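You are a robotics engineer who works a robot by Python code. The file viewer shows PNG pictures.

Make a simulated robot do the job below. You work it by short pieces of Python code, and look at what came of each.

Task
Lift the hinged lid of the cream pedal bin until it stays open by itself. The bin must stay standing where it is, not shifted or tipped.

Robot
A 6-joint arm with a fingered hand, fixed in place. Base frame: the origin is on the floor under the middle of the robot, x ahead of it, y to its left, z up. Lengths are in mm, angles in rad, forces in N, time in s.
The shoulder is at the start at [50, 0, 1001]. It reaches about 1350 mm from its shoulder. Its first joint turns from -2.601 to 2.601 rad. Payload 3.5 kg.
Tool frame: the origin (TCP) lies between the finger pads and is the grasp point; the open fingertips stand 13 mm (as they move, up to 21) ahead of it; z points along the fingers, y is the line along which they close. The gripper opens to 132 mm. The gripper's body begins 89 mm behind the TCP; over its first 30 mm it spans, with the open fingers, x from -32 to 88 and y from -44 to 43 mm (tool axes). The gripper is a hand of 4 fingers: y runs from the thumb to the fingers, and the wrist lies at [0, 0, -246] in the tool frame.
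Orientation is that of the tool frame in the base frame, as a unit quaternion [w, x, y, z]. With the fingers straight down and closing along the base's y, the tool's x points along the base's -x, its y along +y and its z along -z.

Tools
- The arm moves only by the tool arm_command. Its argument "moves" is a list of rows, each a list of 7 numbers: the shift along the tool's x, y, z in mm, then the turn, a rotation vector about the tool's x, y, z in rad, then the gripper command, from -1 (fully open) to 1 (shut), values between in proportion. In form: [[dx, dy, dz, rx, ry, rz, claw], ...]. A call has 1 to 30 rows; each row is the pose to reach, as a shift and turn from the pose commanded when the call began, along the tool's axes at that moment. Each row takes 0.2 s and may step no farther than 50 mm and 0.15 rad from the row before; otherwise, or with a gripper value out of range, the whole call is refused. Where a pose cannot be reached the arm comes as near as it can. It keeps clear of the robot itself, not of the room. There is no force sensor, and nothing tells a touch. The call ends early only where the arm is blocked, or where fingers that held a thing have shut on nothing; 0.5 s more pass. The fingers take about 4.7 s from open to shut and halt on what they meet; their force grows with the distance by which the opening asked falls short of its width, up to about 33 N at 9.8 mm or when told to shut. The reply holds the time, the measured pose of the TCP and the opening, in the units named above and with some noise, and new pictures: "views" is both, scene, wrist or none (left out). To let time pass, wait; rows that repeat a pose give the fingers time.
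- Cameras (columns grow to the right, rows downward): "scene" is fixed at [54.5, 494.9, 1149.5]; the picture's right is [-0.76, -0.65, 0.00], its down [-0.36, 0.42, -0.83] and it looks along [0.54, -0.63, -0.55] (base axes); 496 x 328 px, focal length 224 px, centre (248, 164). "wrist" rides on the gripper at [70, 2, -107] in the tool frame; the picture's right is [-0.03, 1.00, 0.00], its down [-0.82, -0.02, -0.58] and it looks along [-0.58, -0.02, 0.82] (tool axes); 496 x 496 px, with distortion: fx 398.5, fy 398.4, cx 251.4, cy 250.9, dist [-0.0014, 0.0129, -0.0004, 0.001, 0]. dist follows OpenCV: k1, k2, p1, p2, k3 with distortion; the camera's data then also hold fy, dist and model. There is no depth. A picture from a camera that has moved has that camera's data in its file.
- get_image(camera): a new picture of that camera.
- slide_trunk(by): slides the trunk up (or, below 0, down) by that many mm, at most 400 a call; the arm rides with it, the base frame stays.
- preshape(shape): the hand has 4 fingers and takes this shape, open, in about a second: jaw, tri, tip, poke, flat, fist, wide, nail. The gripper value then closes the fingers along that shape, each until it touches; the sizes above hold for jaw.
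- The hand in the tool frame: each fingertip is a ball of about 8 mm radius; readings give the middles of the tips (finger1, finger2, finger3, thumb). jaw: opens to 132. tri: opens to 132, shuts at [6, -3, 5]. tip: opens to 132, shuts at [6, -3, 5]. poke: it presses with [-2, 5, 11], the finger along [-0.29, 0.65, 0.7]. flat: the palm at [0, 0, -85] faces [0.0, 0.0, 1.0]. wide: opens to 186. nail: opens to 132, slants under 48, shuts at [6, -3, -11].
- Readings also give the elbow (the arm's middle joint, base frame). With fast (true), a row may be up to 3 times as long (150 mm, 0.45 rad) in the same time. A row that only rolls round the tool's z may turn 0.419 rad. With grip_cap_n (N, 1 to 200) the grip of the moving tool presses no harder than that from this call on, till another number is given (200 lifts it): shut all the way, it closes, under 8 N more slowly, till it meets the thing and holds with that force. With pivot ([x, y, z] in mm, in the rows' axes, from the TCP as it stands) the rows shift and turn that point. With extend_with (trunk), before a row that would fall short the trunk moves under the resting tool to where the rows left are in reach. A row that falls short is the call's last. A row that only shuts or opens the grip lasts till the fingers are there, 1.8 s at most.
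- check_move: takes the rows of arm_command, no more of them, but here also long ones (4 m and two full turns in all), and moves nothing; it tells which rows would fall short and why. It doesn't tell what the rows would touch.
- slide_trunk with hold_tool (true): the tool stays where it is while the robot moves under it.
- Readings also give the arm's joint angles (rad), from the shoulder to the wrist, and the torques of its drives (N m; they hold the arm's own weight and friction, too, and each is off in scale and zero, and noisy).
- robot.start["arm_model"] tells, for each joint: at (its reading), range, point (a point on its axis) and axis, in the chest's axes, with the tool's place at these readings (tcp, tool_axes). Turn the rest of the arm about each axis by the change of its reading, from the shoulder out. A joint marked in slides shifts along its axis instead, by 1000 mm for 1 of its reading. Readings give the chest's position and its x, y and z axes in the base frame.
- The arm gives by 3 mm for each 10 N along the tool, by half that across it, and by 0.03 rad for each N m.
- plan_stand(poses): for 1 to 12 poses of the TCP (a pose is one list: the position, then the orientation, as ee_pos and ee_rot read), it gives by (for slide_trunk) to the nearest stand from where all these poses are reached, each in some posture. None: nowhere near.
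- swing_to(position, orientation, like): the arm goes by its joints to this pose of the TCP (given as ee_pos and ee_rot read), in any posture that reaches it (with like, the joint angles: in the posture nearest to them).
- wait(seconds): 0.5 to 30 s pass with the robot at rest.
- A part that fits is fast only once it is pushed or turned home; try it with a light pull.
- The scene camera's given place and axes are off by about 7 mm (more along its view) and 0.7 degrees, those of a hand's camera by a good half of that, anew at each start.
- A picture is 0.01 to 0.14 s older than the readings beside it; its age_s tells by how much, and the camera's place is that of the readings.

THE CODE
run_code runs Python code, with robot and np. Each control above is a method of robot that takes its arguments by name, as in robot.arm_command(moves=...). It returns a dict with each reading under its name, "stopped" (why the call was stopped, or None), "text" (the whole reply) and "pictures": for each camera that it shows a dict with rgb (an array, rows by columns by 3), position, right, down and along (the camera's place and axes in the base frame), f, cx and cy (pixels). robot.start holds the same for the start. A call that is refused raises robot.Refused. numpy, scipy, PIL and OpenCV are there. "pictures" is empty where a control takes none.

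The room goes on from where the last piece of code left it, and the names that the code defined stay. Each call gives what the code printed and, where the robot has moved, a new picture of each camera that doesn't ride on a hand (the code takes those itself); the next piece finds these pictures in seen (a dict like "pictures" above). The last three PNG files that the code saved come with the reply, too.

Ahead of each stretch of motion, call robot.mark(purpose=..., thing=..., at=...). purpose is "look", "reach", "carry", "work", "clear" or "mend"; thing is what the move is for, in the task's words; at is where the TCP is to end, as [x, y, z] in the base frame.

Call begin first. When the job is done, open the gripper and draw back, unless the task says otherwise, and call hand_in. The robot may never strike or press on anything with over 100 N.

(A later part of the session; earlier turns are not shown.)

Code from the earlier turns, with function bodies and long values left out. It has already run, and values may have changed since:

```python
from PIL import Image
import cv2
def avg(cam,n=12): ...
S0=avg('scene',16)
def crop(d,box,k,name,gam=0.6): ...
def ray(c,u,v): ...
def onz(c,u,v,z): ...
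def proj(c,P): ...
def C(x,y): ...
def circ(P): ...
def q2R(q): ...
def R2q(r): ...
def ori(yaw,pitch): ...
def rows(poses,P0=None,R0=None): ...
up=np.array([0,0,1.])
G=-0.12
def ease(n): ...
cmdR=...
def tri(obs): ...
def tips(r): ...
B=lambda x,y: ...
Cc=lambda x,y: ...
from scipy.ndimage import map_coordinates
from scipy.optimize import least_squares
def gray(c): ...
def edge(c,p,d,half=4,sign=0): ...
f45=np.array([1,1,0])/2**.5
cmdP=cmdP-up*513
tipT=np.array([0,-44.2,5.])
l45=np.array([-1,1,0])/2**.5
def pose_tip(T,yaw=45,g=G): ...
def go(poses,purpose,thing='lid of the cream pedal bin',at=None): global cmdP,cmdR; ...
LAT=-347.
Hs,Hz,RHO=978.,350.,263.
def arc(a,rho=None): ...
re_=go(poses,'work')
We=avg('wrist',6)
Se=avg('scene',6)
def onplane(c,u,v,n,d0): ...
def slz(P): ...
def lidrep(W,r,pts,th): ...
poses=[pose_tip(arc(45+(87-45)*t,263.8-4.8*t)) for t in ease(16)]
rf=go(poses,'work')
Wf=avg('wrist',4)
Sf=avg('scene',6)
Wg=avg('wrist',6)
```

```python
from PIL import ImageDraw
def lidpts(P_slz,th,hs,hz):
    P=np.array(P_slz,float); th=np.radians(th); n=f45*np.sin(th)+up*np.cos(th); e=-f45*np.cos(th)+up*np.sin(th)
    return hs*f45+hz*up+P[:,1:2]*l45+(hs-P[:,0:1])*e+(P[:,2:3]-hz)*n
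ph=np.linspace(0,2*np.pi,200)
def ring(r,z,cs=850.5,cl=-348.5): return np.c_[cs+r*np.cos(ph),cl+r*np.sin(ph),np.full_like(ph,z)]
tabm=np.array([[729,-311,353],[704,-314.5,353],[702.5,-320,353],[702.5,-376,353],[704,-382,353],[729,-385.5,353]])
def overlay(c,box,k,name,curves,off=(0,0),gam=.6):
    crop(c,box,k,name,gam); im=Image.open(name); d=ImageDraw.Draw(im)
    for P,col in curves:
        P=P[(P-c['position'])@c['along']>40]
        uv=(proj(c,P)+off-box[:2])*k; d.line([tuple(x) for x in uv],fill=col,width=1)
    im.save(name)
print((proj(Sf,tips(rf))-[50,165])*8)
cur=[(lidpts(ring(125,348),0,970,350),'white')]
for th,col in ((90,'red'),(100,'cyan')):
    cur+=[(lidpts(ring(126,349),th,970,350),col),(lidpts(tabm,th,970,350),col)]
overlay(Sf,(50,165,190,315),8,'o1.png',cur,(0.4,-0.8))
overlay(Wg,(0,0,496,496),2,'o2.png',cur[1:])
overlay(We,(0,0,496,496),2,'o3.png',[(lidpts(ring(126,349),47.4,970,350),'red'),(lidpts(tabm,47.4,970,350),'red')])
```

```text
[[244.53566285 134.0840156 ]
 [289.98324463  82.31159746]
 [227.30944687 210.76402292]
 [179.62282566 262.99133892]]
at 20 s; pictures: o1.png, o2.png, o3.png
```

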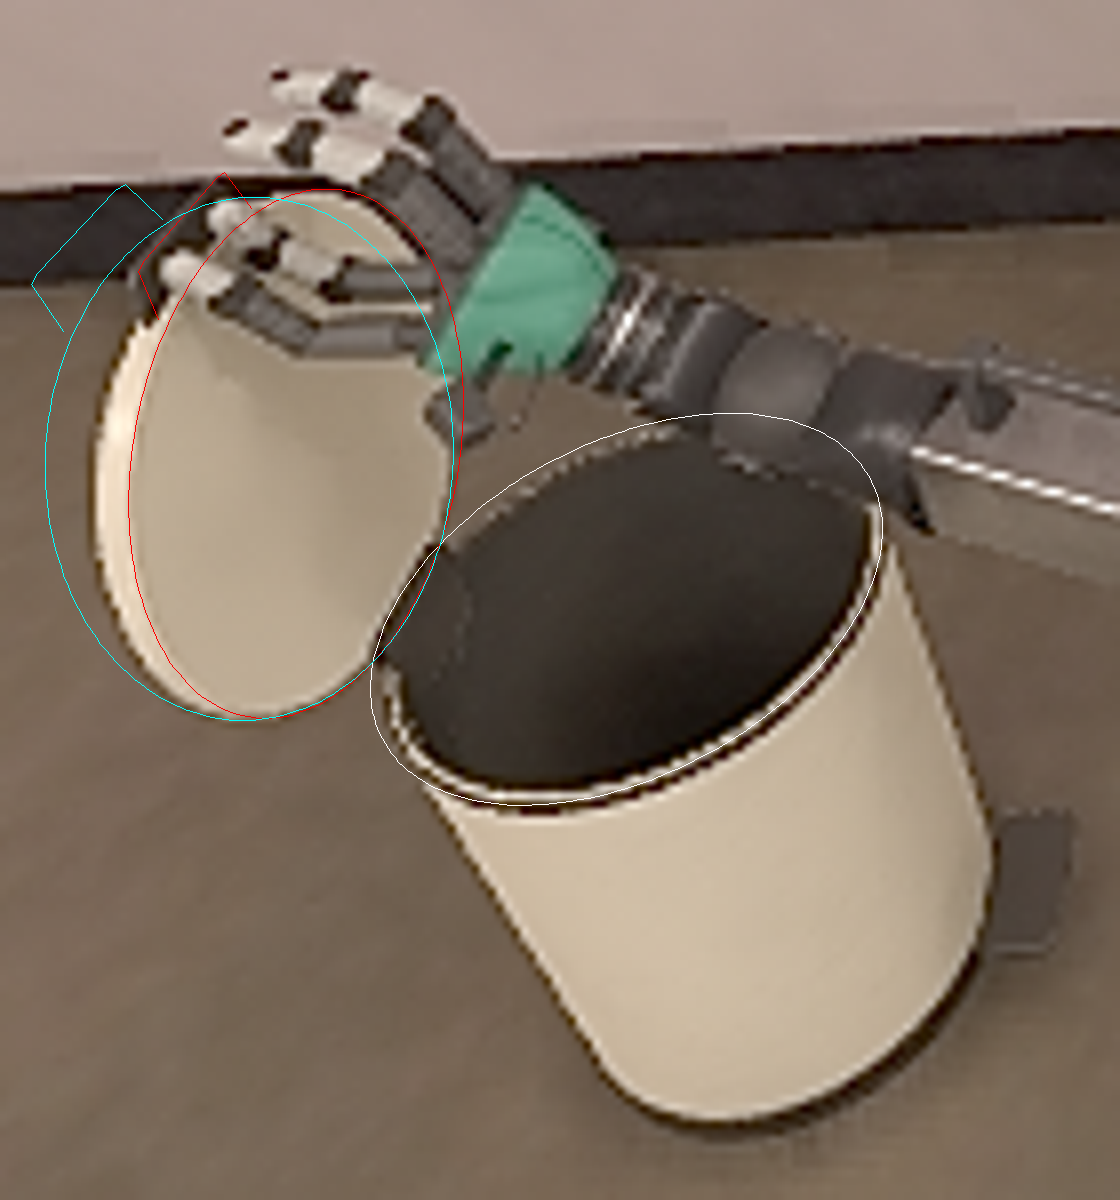

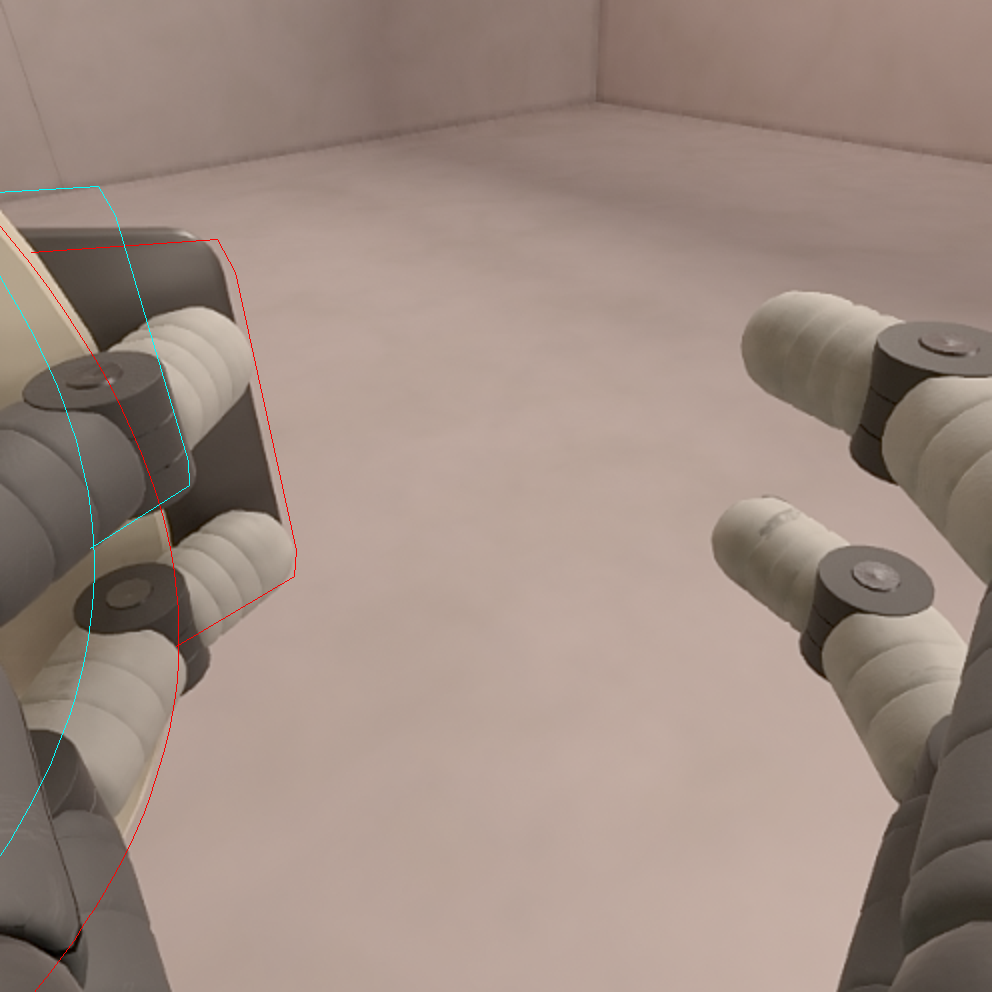

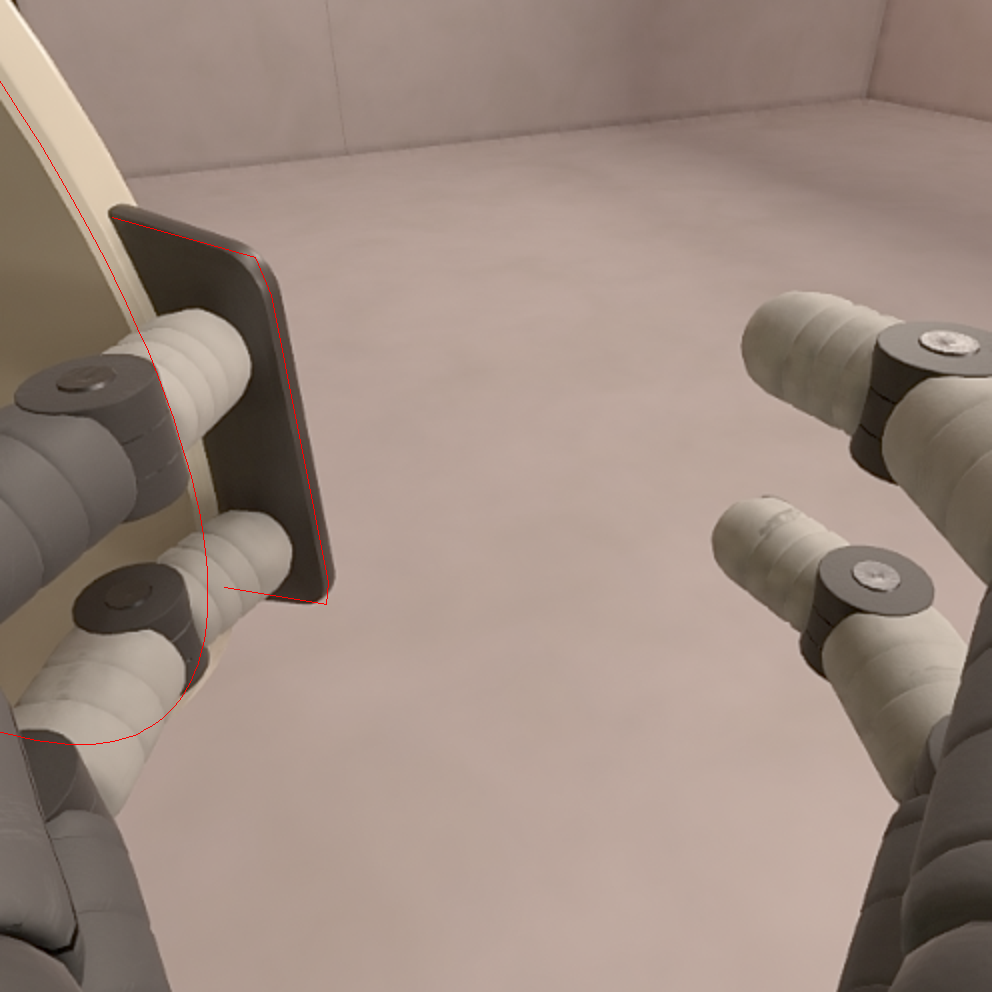

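```python
T=cmdP+cmdR.apply(tipT); Hs=967.5
a1=np.degrees(np.arctan2(T[2]-Hz,Hs-T@f45)); print(a1)
poses=[pose_tip(arc(a1+(96-a1)*t,259-1.5*t)) for t in ease(6)]
rh=go(poses,'work')
Wh=avg('wrist',4); Sh=avg('scene',8)
cur=[(lidpts(ring(125,348),0,970,350),'white')]
for th,col in ((97,'red'),(105,'cyan')):
    cur+=[(lidpts(ring(126,349),th,969.5,350),col),(lidpts(tabm,th,969.5,350),col)]
overlay(Sh,(40,165,190,315),7,'o1.png',cur,(0.1,-0.4))
overlay(Wh,(0,0,496,496),2,'o2.png',cur[1:])
print(np.abs(gray(Sh)-gray(Sf))[262:310,115:185].max())
```

```text
89.32327646305825
time_s: 22.1
ee_pos: [925.4, 434.8, 638.3]
ee_rot: [0.345, 0.17, 0.409, 0.828]
opening: 70.0
shape: jaw
fingertips: [[18.2, 44.8, 5.2], [-18.4, 45.0, 5.3], [-18.0, -43.3, 5.9], [18.7, -42.8, 5.5]]
joint angles: [-0.382, 0.0, 0.159, 0.159, 2.672, -0.75, -2.534]
joint torques: [-1.4, 0.0, 6.6, 5.12, 0.05, 0.05, -0.06]
elbow: [694.7, 260.3, 488.5]
joints allow a turn about the tool's z of: [5.411, -0.349]
trunk travel left (down, up): [-153.0, 817.0]
chest position: [0.8, -0.2, 487.9]
chest axes: [[1.0, 0.0, 0.0003], [0.0, 1.0, 0.0002], [-0.0003, -0.0002, 1.0]]
lower tips s,l,z 992.5 -346.7 607.6
143.54166666666666
at 22 s; pictures: scene, o1.png, o2.png
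```

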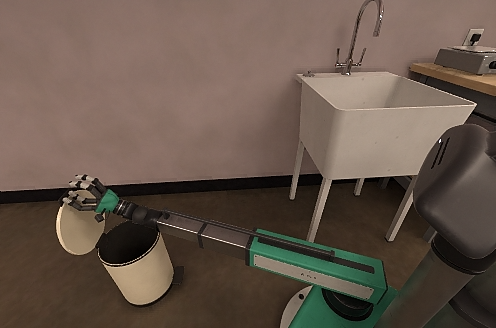

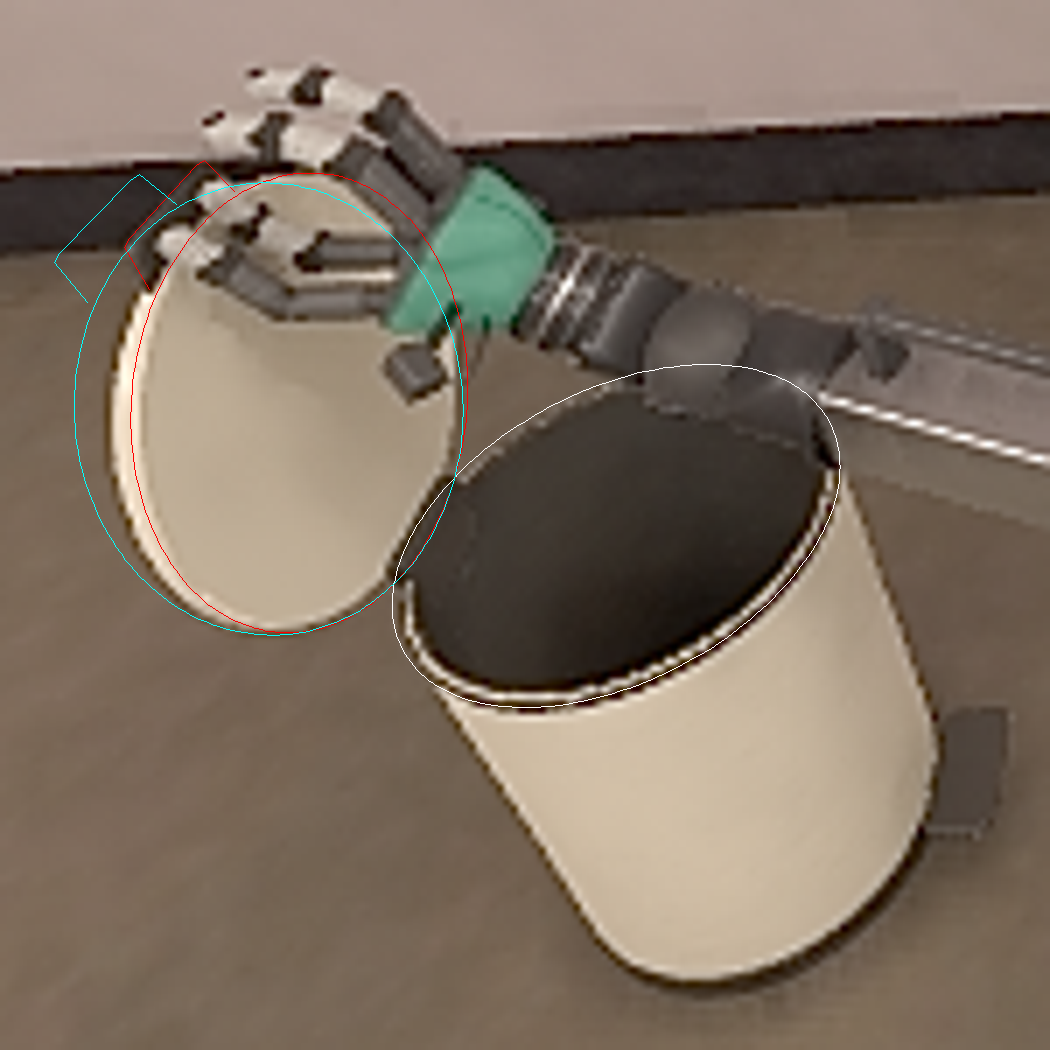

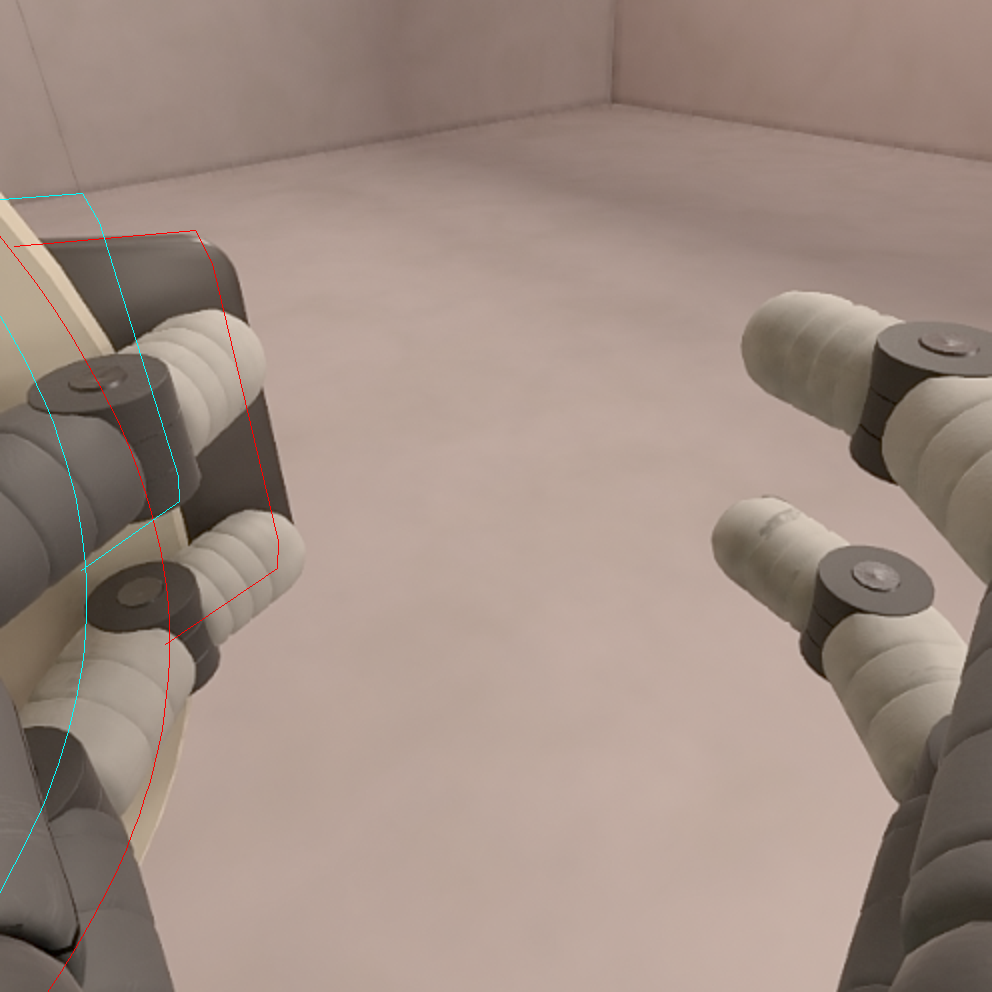

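```python
al=[95.6,95.0,94.3,93.5,92.5,91,88.5,85.5,83,81.5,81]
poses=[pose_tip(arc(a,257.5)) for a in al]
ri=go(poses,'clear')
Wi=avg('wrist',4); Si=avg('scene',10)
cur=[(lidpts(ring(125,348),0,970,350),'white')]
for th,col in ((95,'red'),):
    cur+=[(lidpts(ring(126,349),th,969.5,350),col),(lidpts(tabm,th,969.5,350),col)]
overlay(Si,(40,165,190,315),7,'o1.png',cur,(0.1,-0.4))
overlay(Wi,(0,0,496,496),2,'o2.png',cur[1:])
print(np.abs(gray(Si)-gray(Sf))[262:310,115:185].max(),np.abs(gray(Si)-gray(S0))[275:310,115:185].max())
```

```text
time_s: 24.6
ee_pos: [880.4, 387.9, 637.1]
ee_rot: [0.344, 0.171, 0.411, 0.827]
opening: 73.5
shape: jaw
fingertips: [[18.2, 44.8, 5.2], [-18.4, 45.0, 5.3], [-17.9, -44.5, 4.8], [18.7, -45.3, 5.4]]
joint angles: [-0.347, 0.0, 0.127, 0.127, 2.634, -0.764, -2.484]
joint torques: [-0.09, 0.0, 0.73, 0.32, 0.5, -0.5, 0.01]
elbow: [644.8, 216.7, 488.7]
joints allow a turn about the tool's z of: [5.411, -0.524]
trunk travel left (down, up): [-153.0, 817.0]
chest position: [0.9, -0.1, 487.8]
chest axes: [[1.0, 0.0, 0.0], [0.0, 1.0, 0.0], [0.0, 0.0, 1.0]]
lower tips s,l,z 928.0 -347.9 604.4
131.86666666666667 87.96249999999999
at 25 s; pictures: scene, o1.png, o2.png
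```

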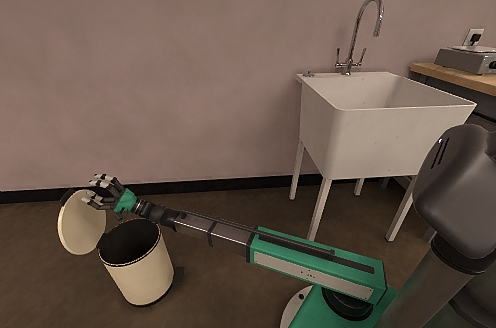

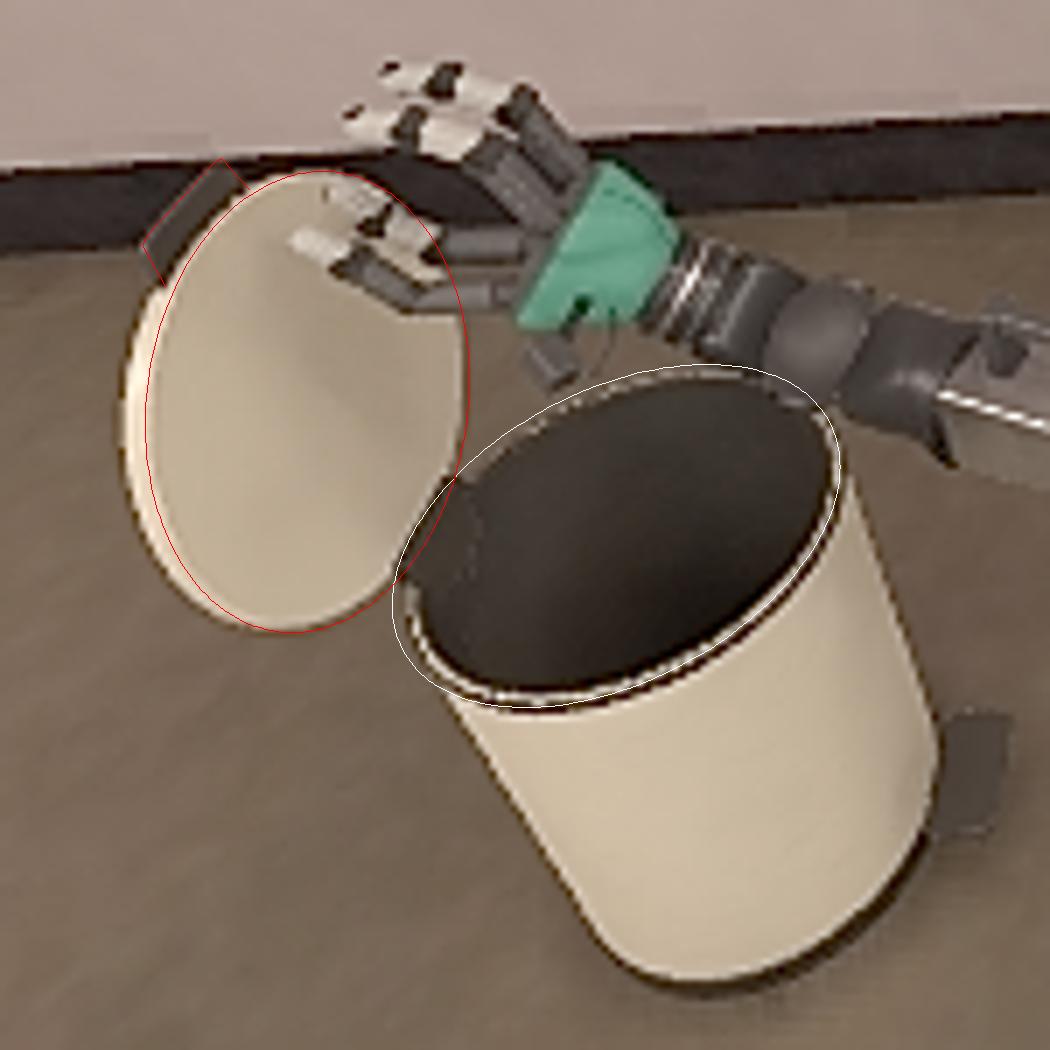

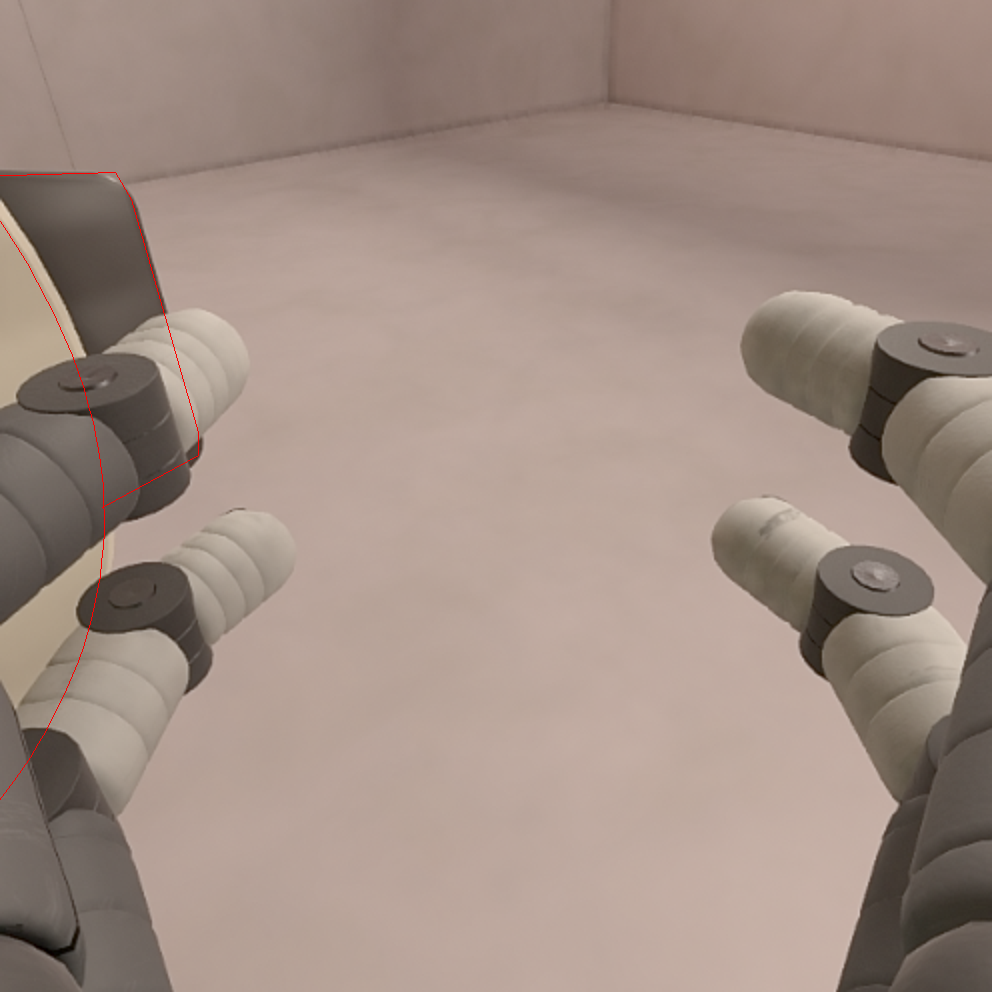

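```python
Ta=cmdP+cmdR.apply(tipT); Tb=695*f45+LAT*l45+520*up
poses=[pose_tip(Ta+(Tb-Ta)*t,45,G+(-1-G)*min(1,(i+1)/10)) for i,t in enumerate(ease(12))]
rj=go(poses,'clear')
Wj=avg('wrist',4); Sj=avg('scene',16)
overlay(Wj,(0,0,496,496),2,'o2.png',cur)
def shift(A,Bm,box):
    a=cv2.GaussianBlur(gray(A).astype(np.float32),(0,0),1.2); b=cv2.GaussianBlur(gray(Bm).astype(np.float32),(0,0),1.2)
    yy,xx=np.mgrid[box[1]:box[3],box[0]:box[2]]
    f=lambda p:(map_coordinates(b,[yy+p[1],xx+p[0]],order=3)*p[2]+p[3]-a[yy,xx]).ravel()
    return least_squares(f,[0.1,0.1,1,0],diff_step=1e-2).x.round(3)
print('foot shift px',shift(S0,Sj,(112,278,180,312)),'rim shift px',shift(Se,Sj,(105,256,160,275)))
crop(S0,(50,170,200,320),4,'a.png'); crop(Sj,(50,170,200,320),4,'b.png')
im=Image.new('RGB',(1200,600)); im.paste(Image.open('a.png'),(0,0)); im.paste(Image.open('b.png'),(600,0)); im.save('cmp.png')
import os; os.remove('a.png'); os.remove('b.png')
```

```text
time_s: 27.4
ee_pos: [725.4, 232.6, 561.5]
ee_rot: [0.308, 0.23, 0.546, 0.744]
opening: 132.1
shape: jaw
fingertips: [[18.0, 73.8, 6.2], [-17.5, 73.5, 6.6], [-18.7, -73.4, 5.7], [18.1, -74.7, 5.5]]
joint angles: [-0.131, 0.0, 0.017, 0.017, 2.047, -0.709, -1.941]
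joint torques: [0.08, -0.01, 0.47, 0.37, 0.77, -0.4, 0.03]
elbow: [458.6, 55.5, 484.9]
joints allow a turn about the tool's z of: [4.887, -1.047]
trunk travel left (down, up): [-153.0, 817.0]
chest position: [0.9, -0.1, 487.8]
chest axes: [[1.0, 0.0, 0.0], [0.0, 1.0, 0.0], [0.0, 0.0, 1.0]]
lower tips s,l,z 704.8 -348.5 492.5
foot shift px [ 0.114  0.146  1.006 -3.149] rim shift px [-0.087  0.134  0.991 -0.197]
at 27 s; pictures: scene, o2.png, cmp.png
```

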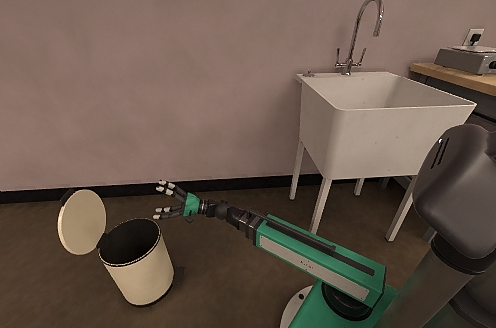

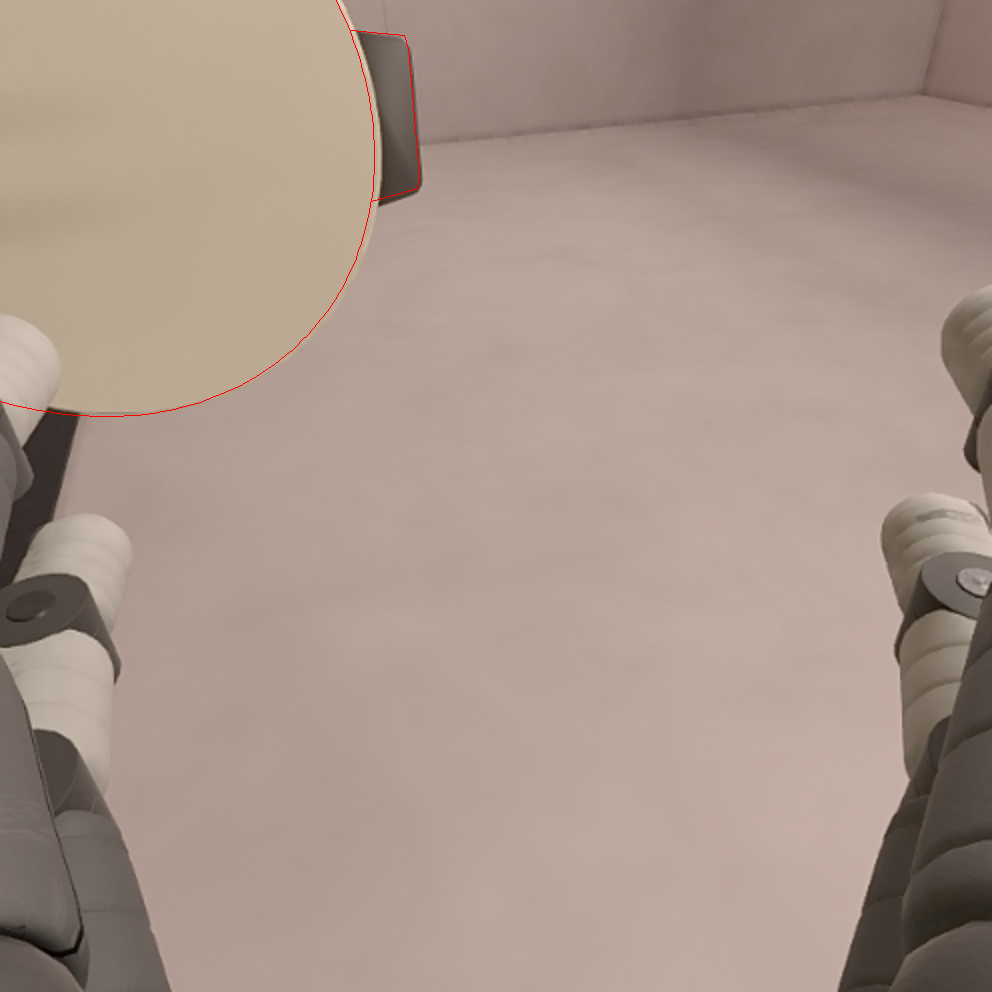

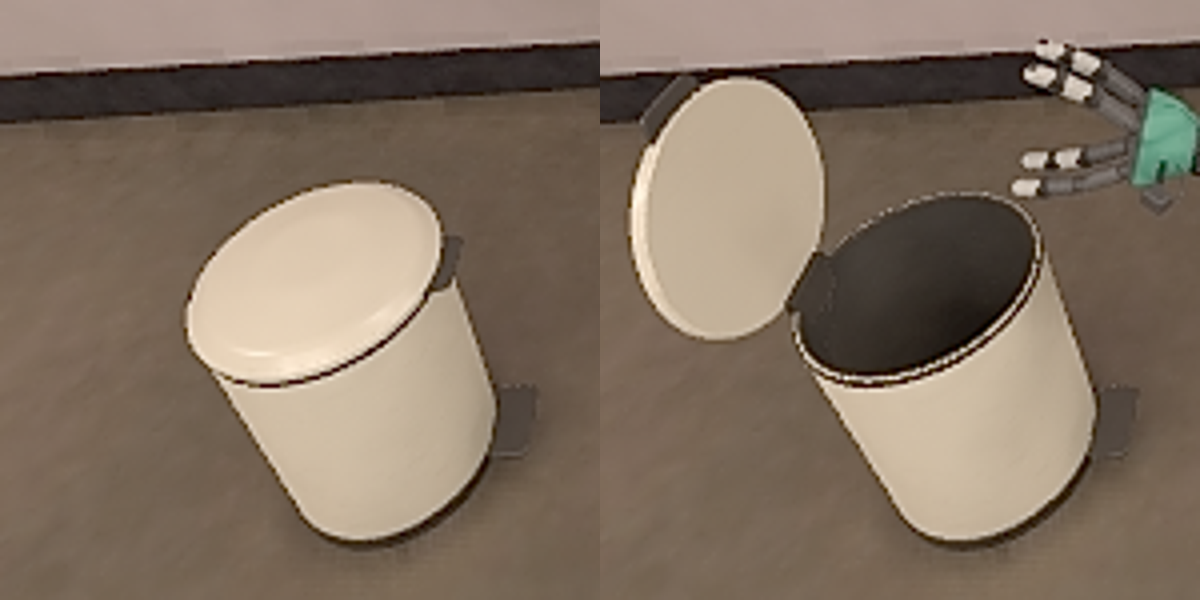

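Request:
hand_in()

```text
Handed in.
```

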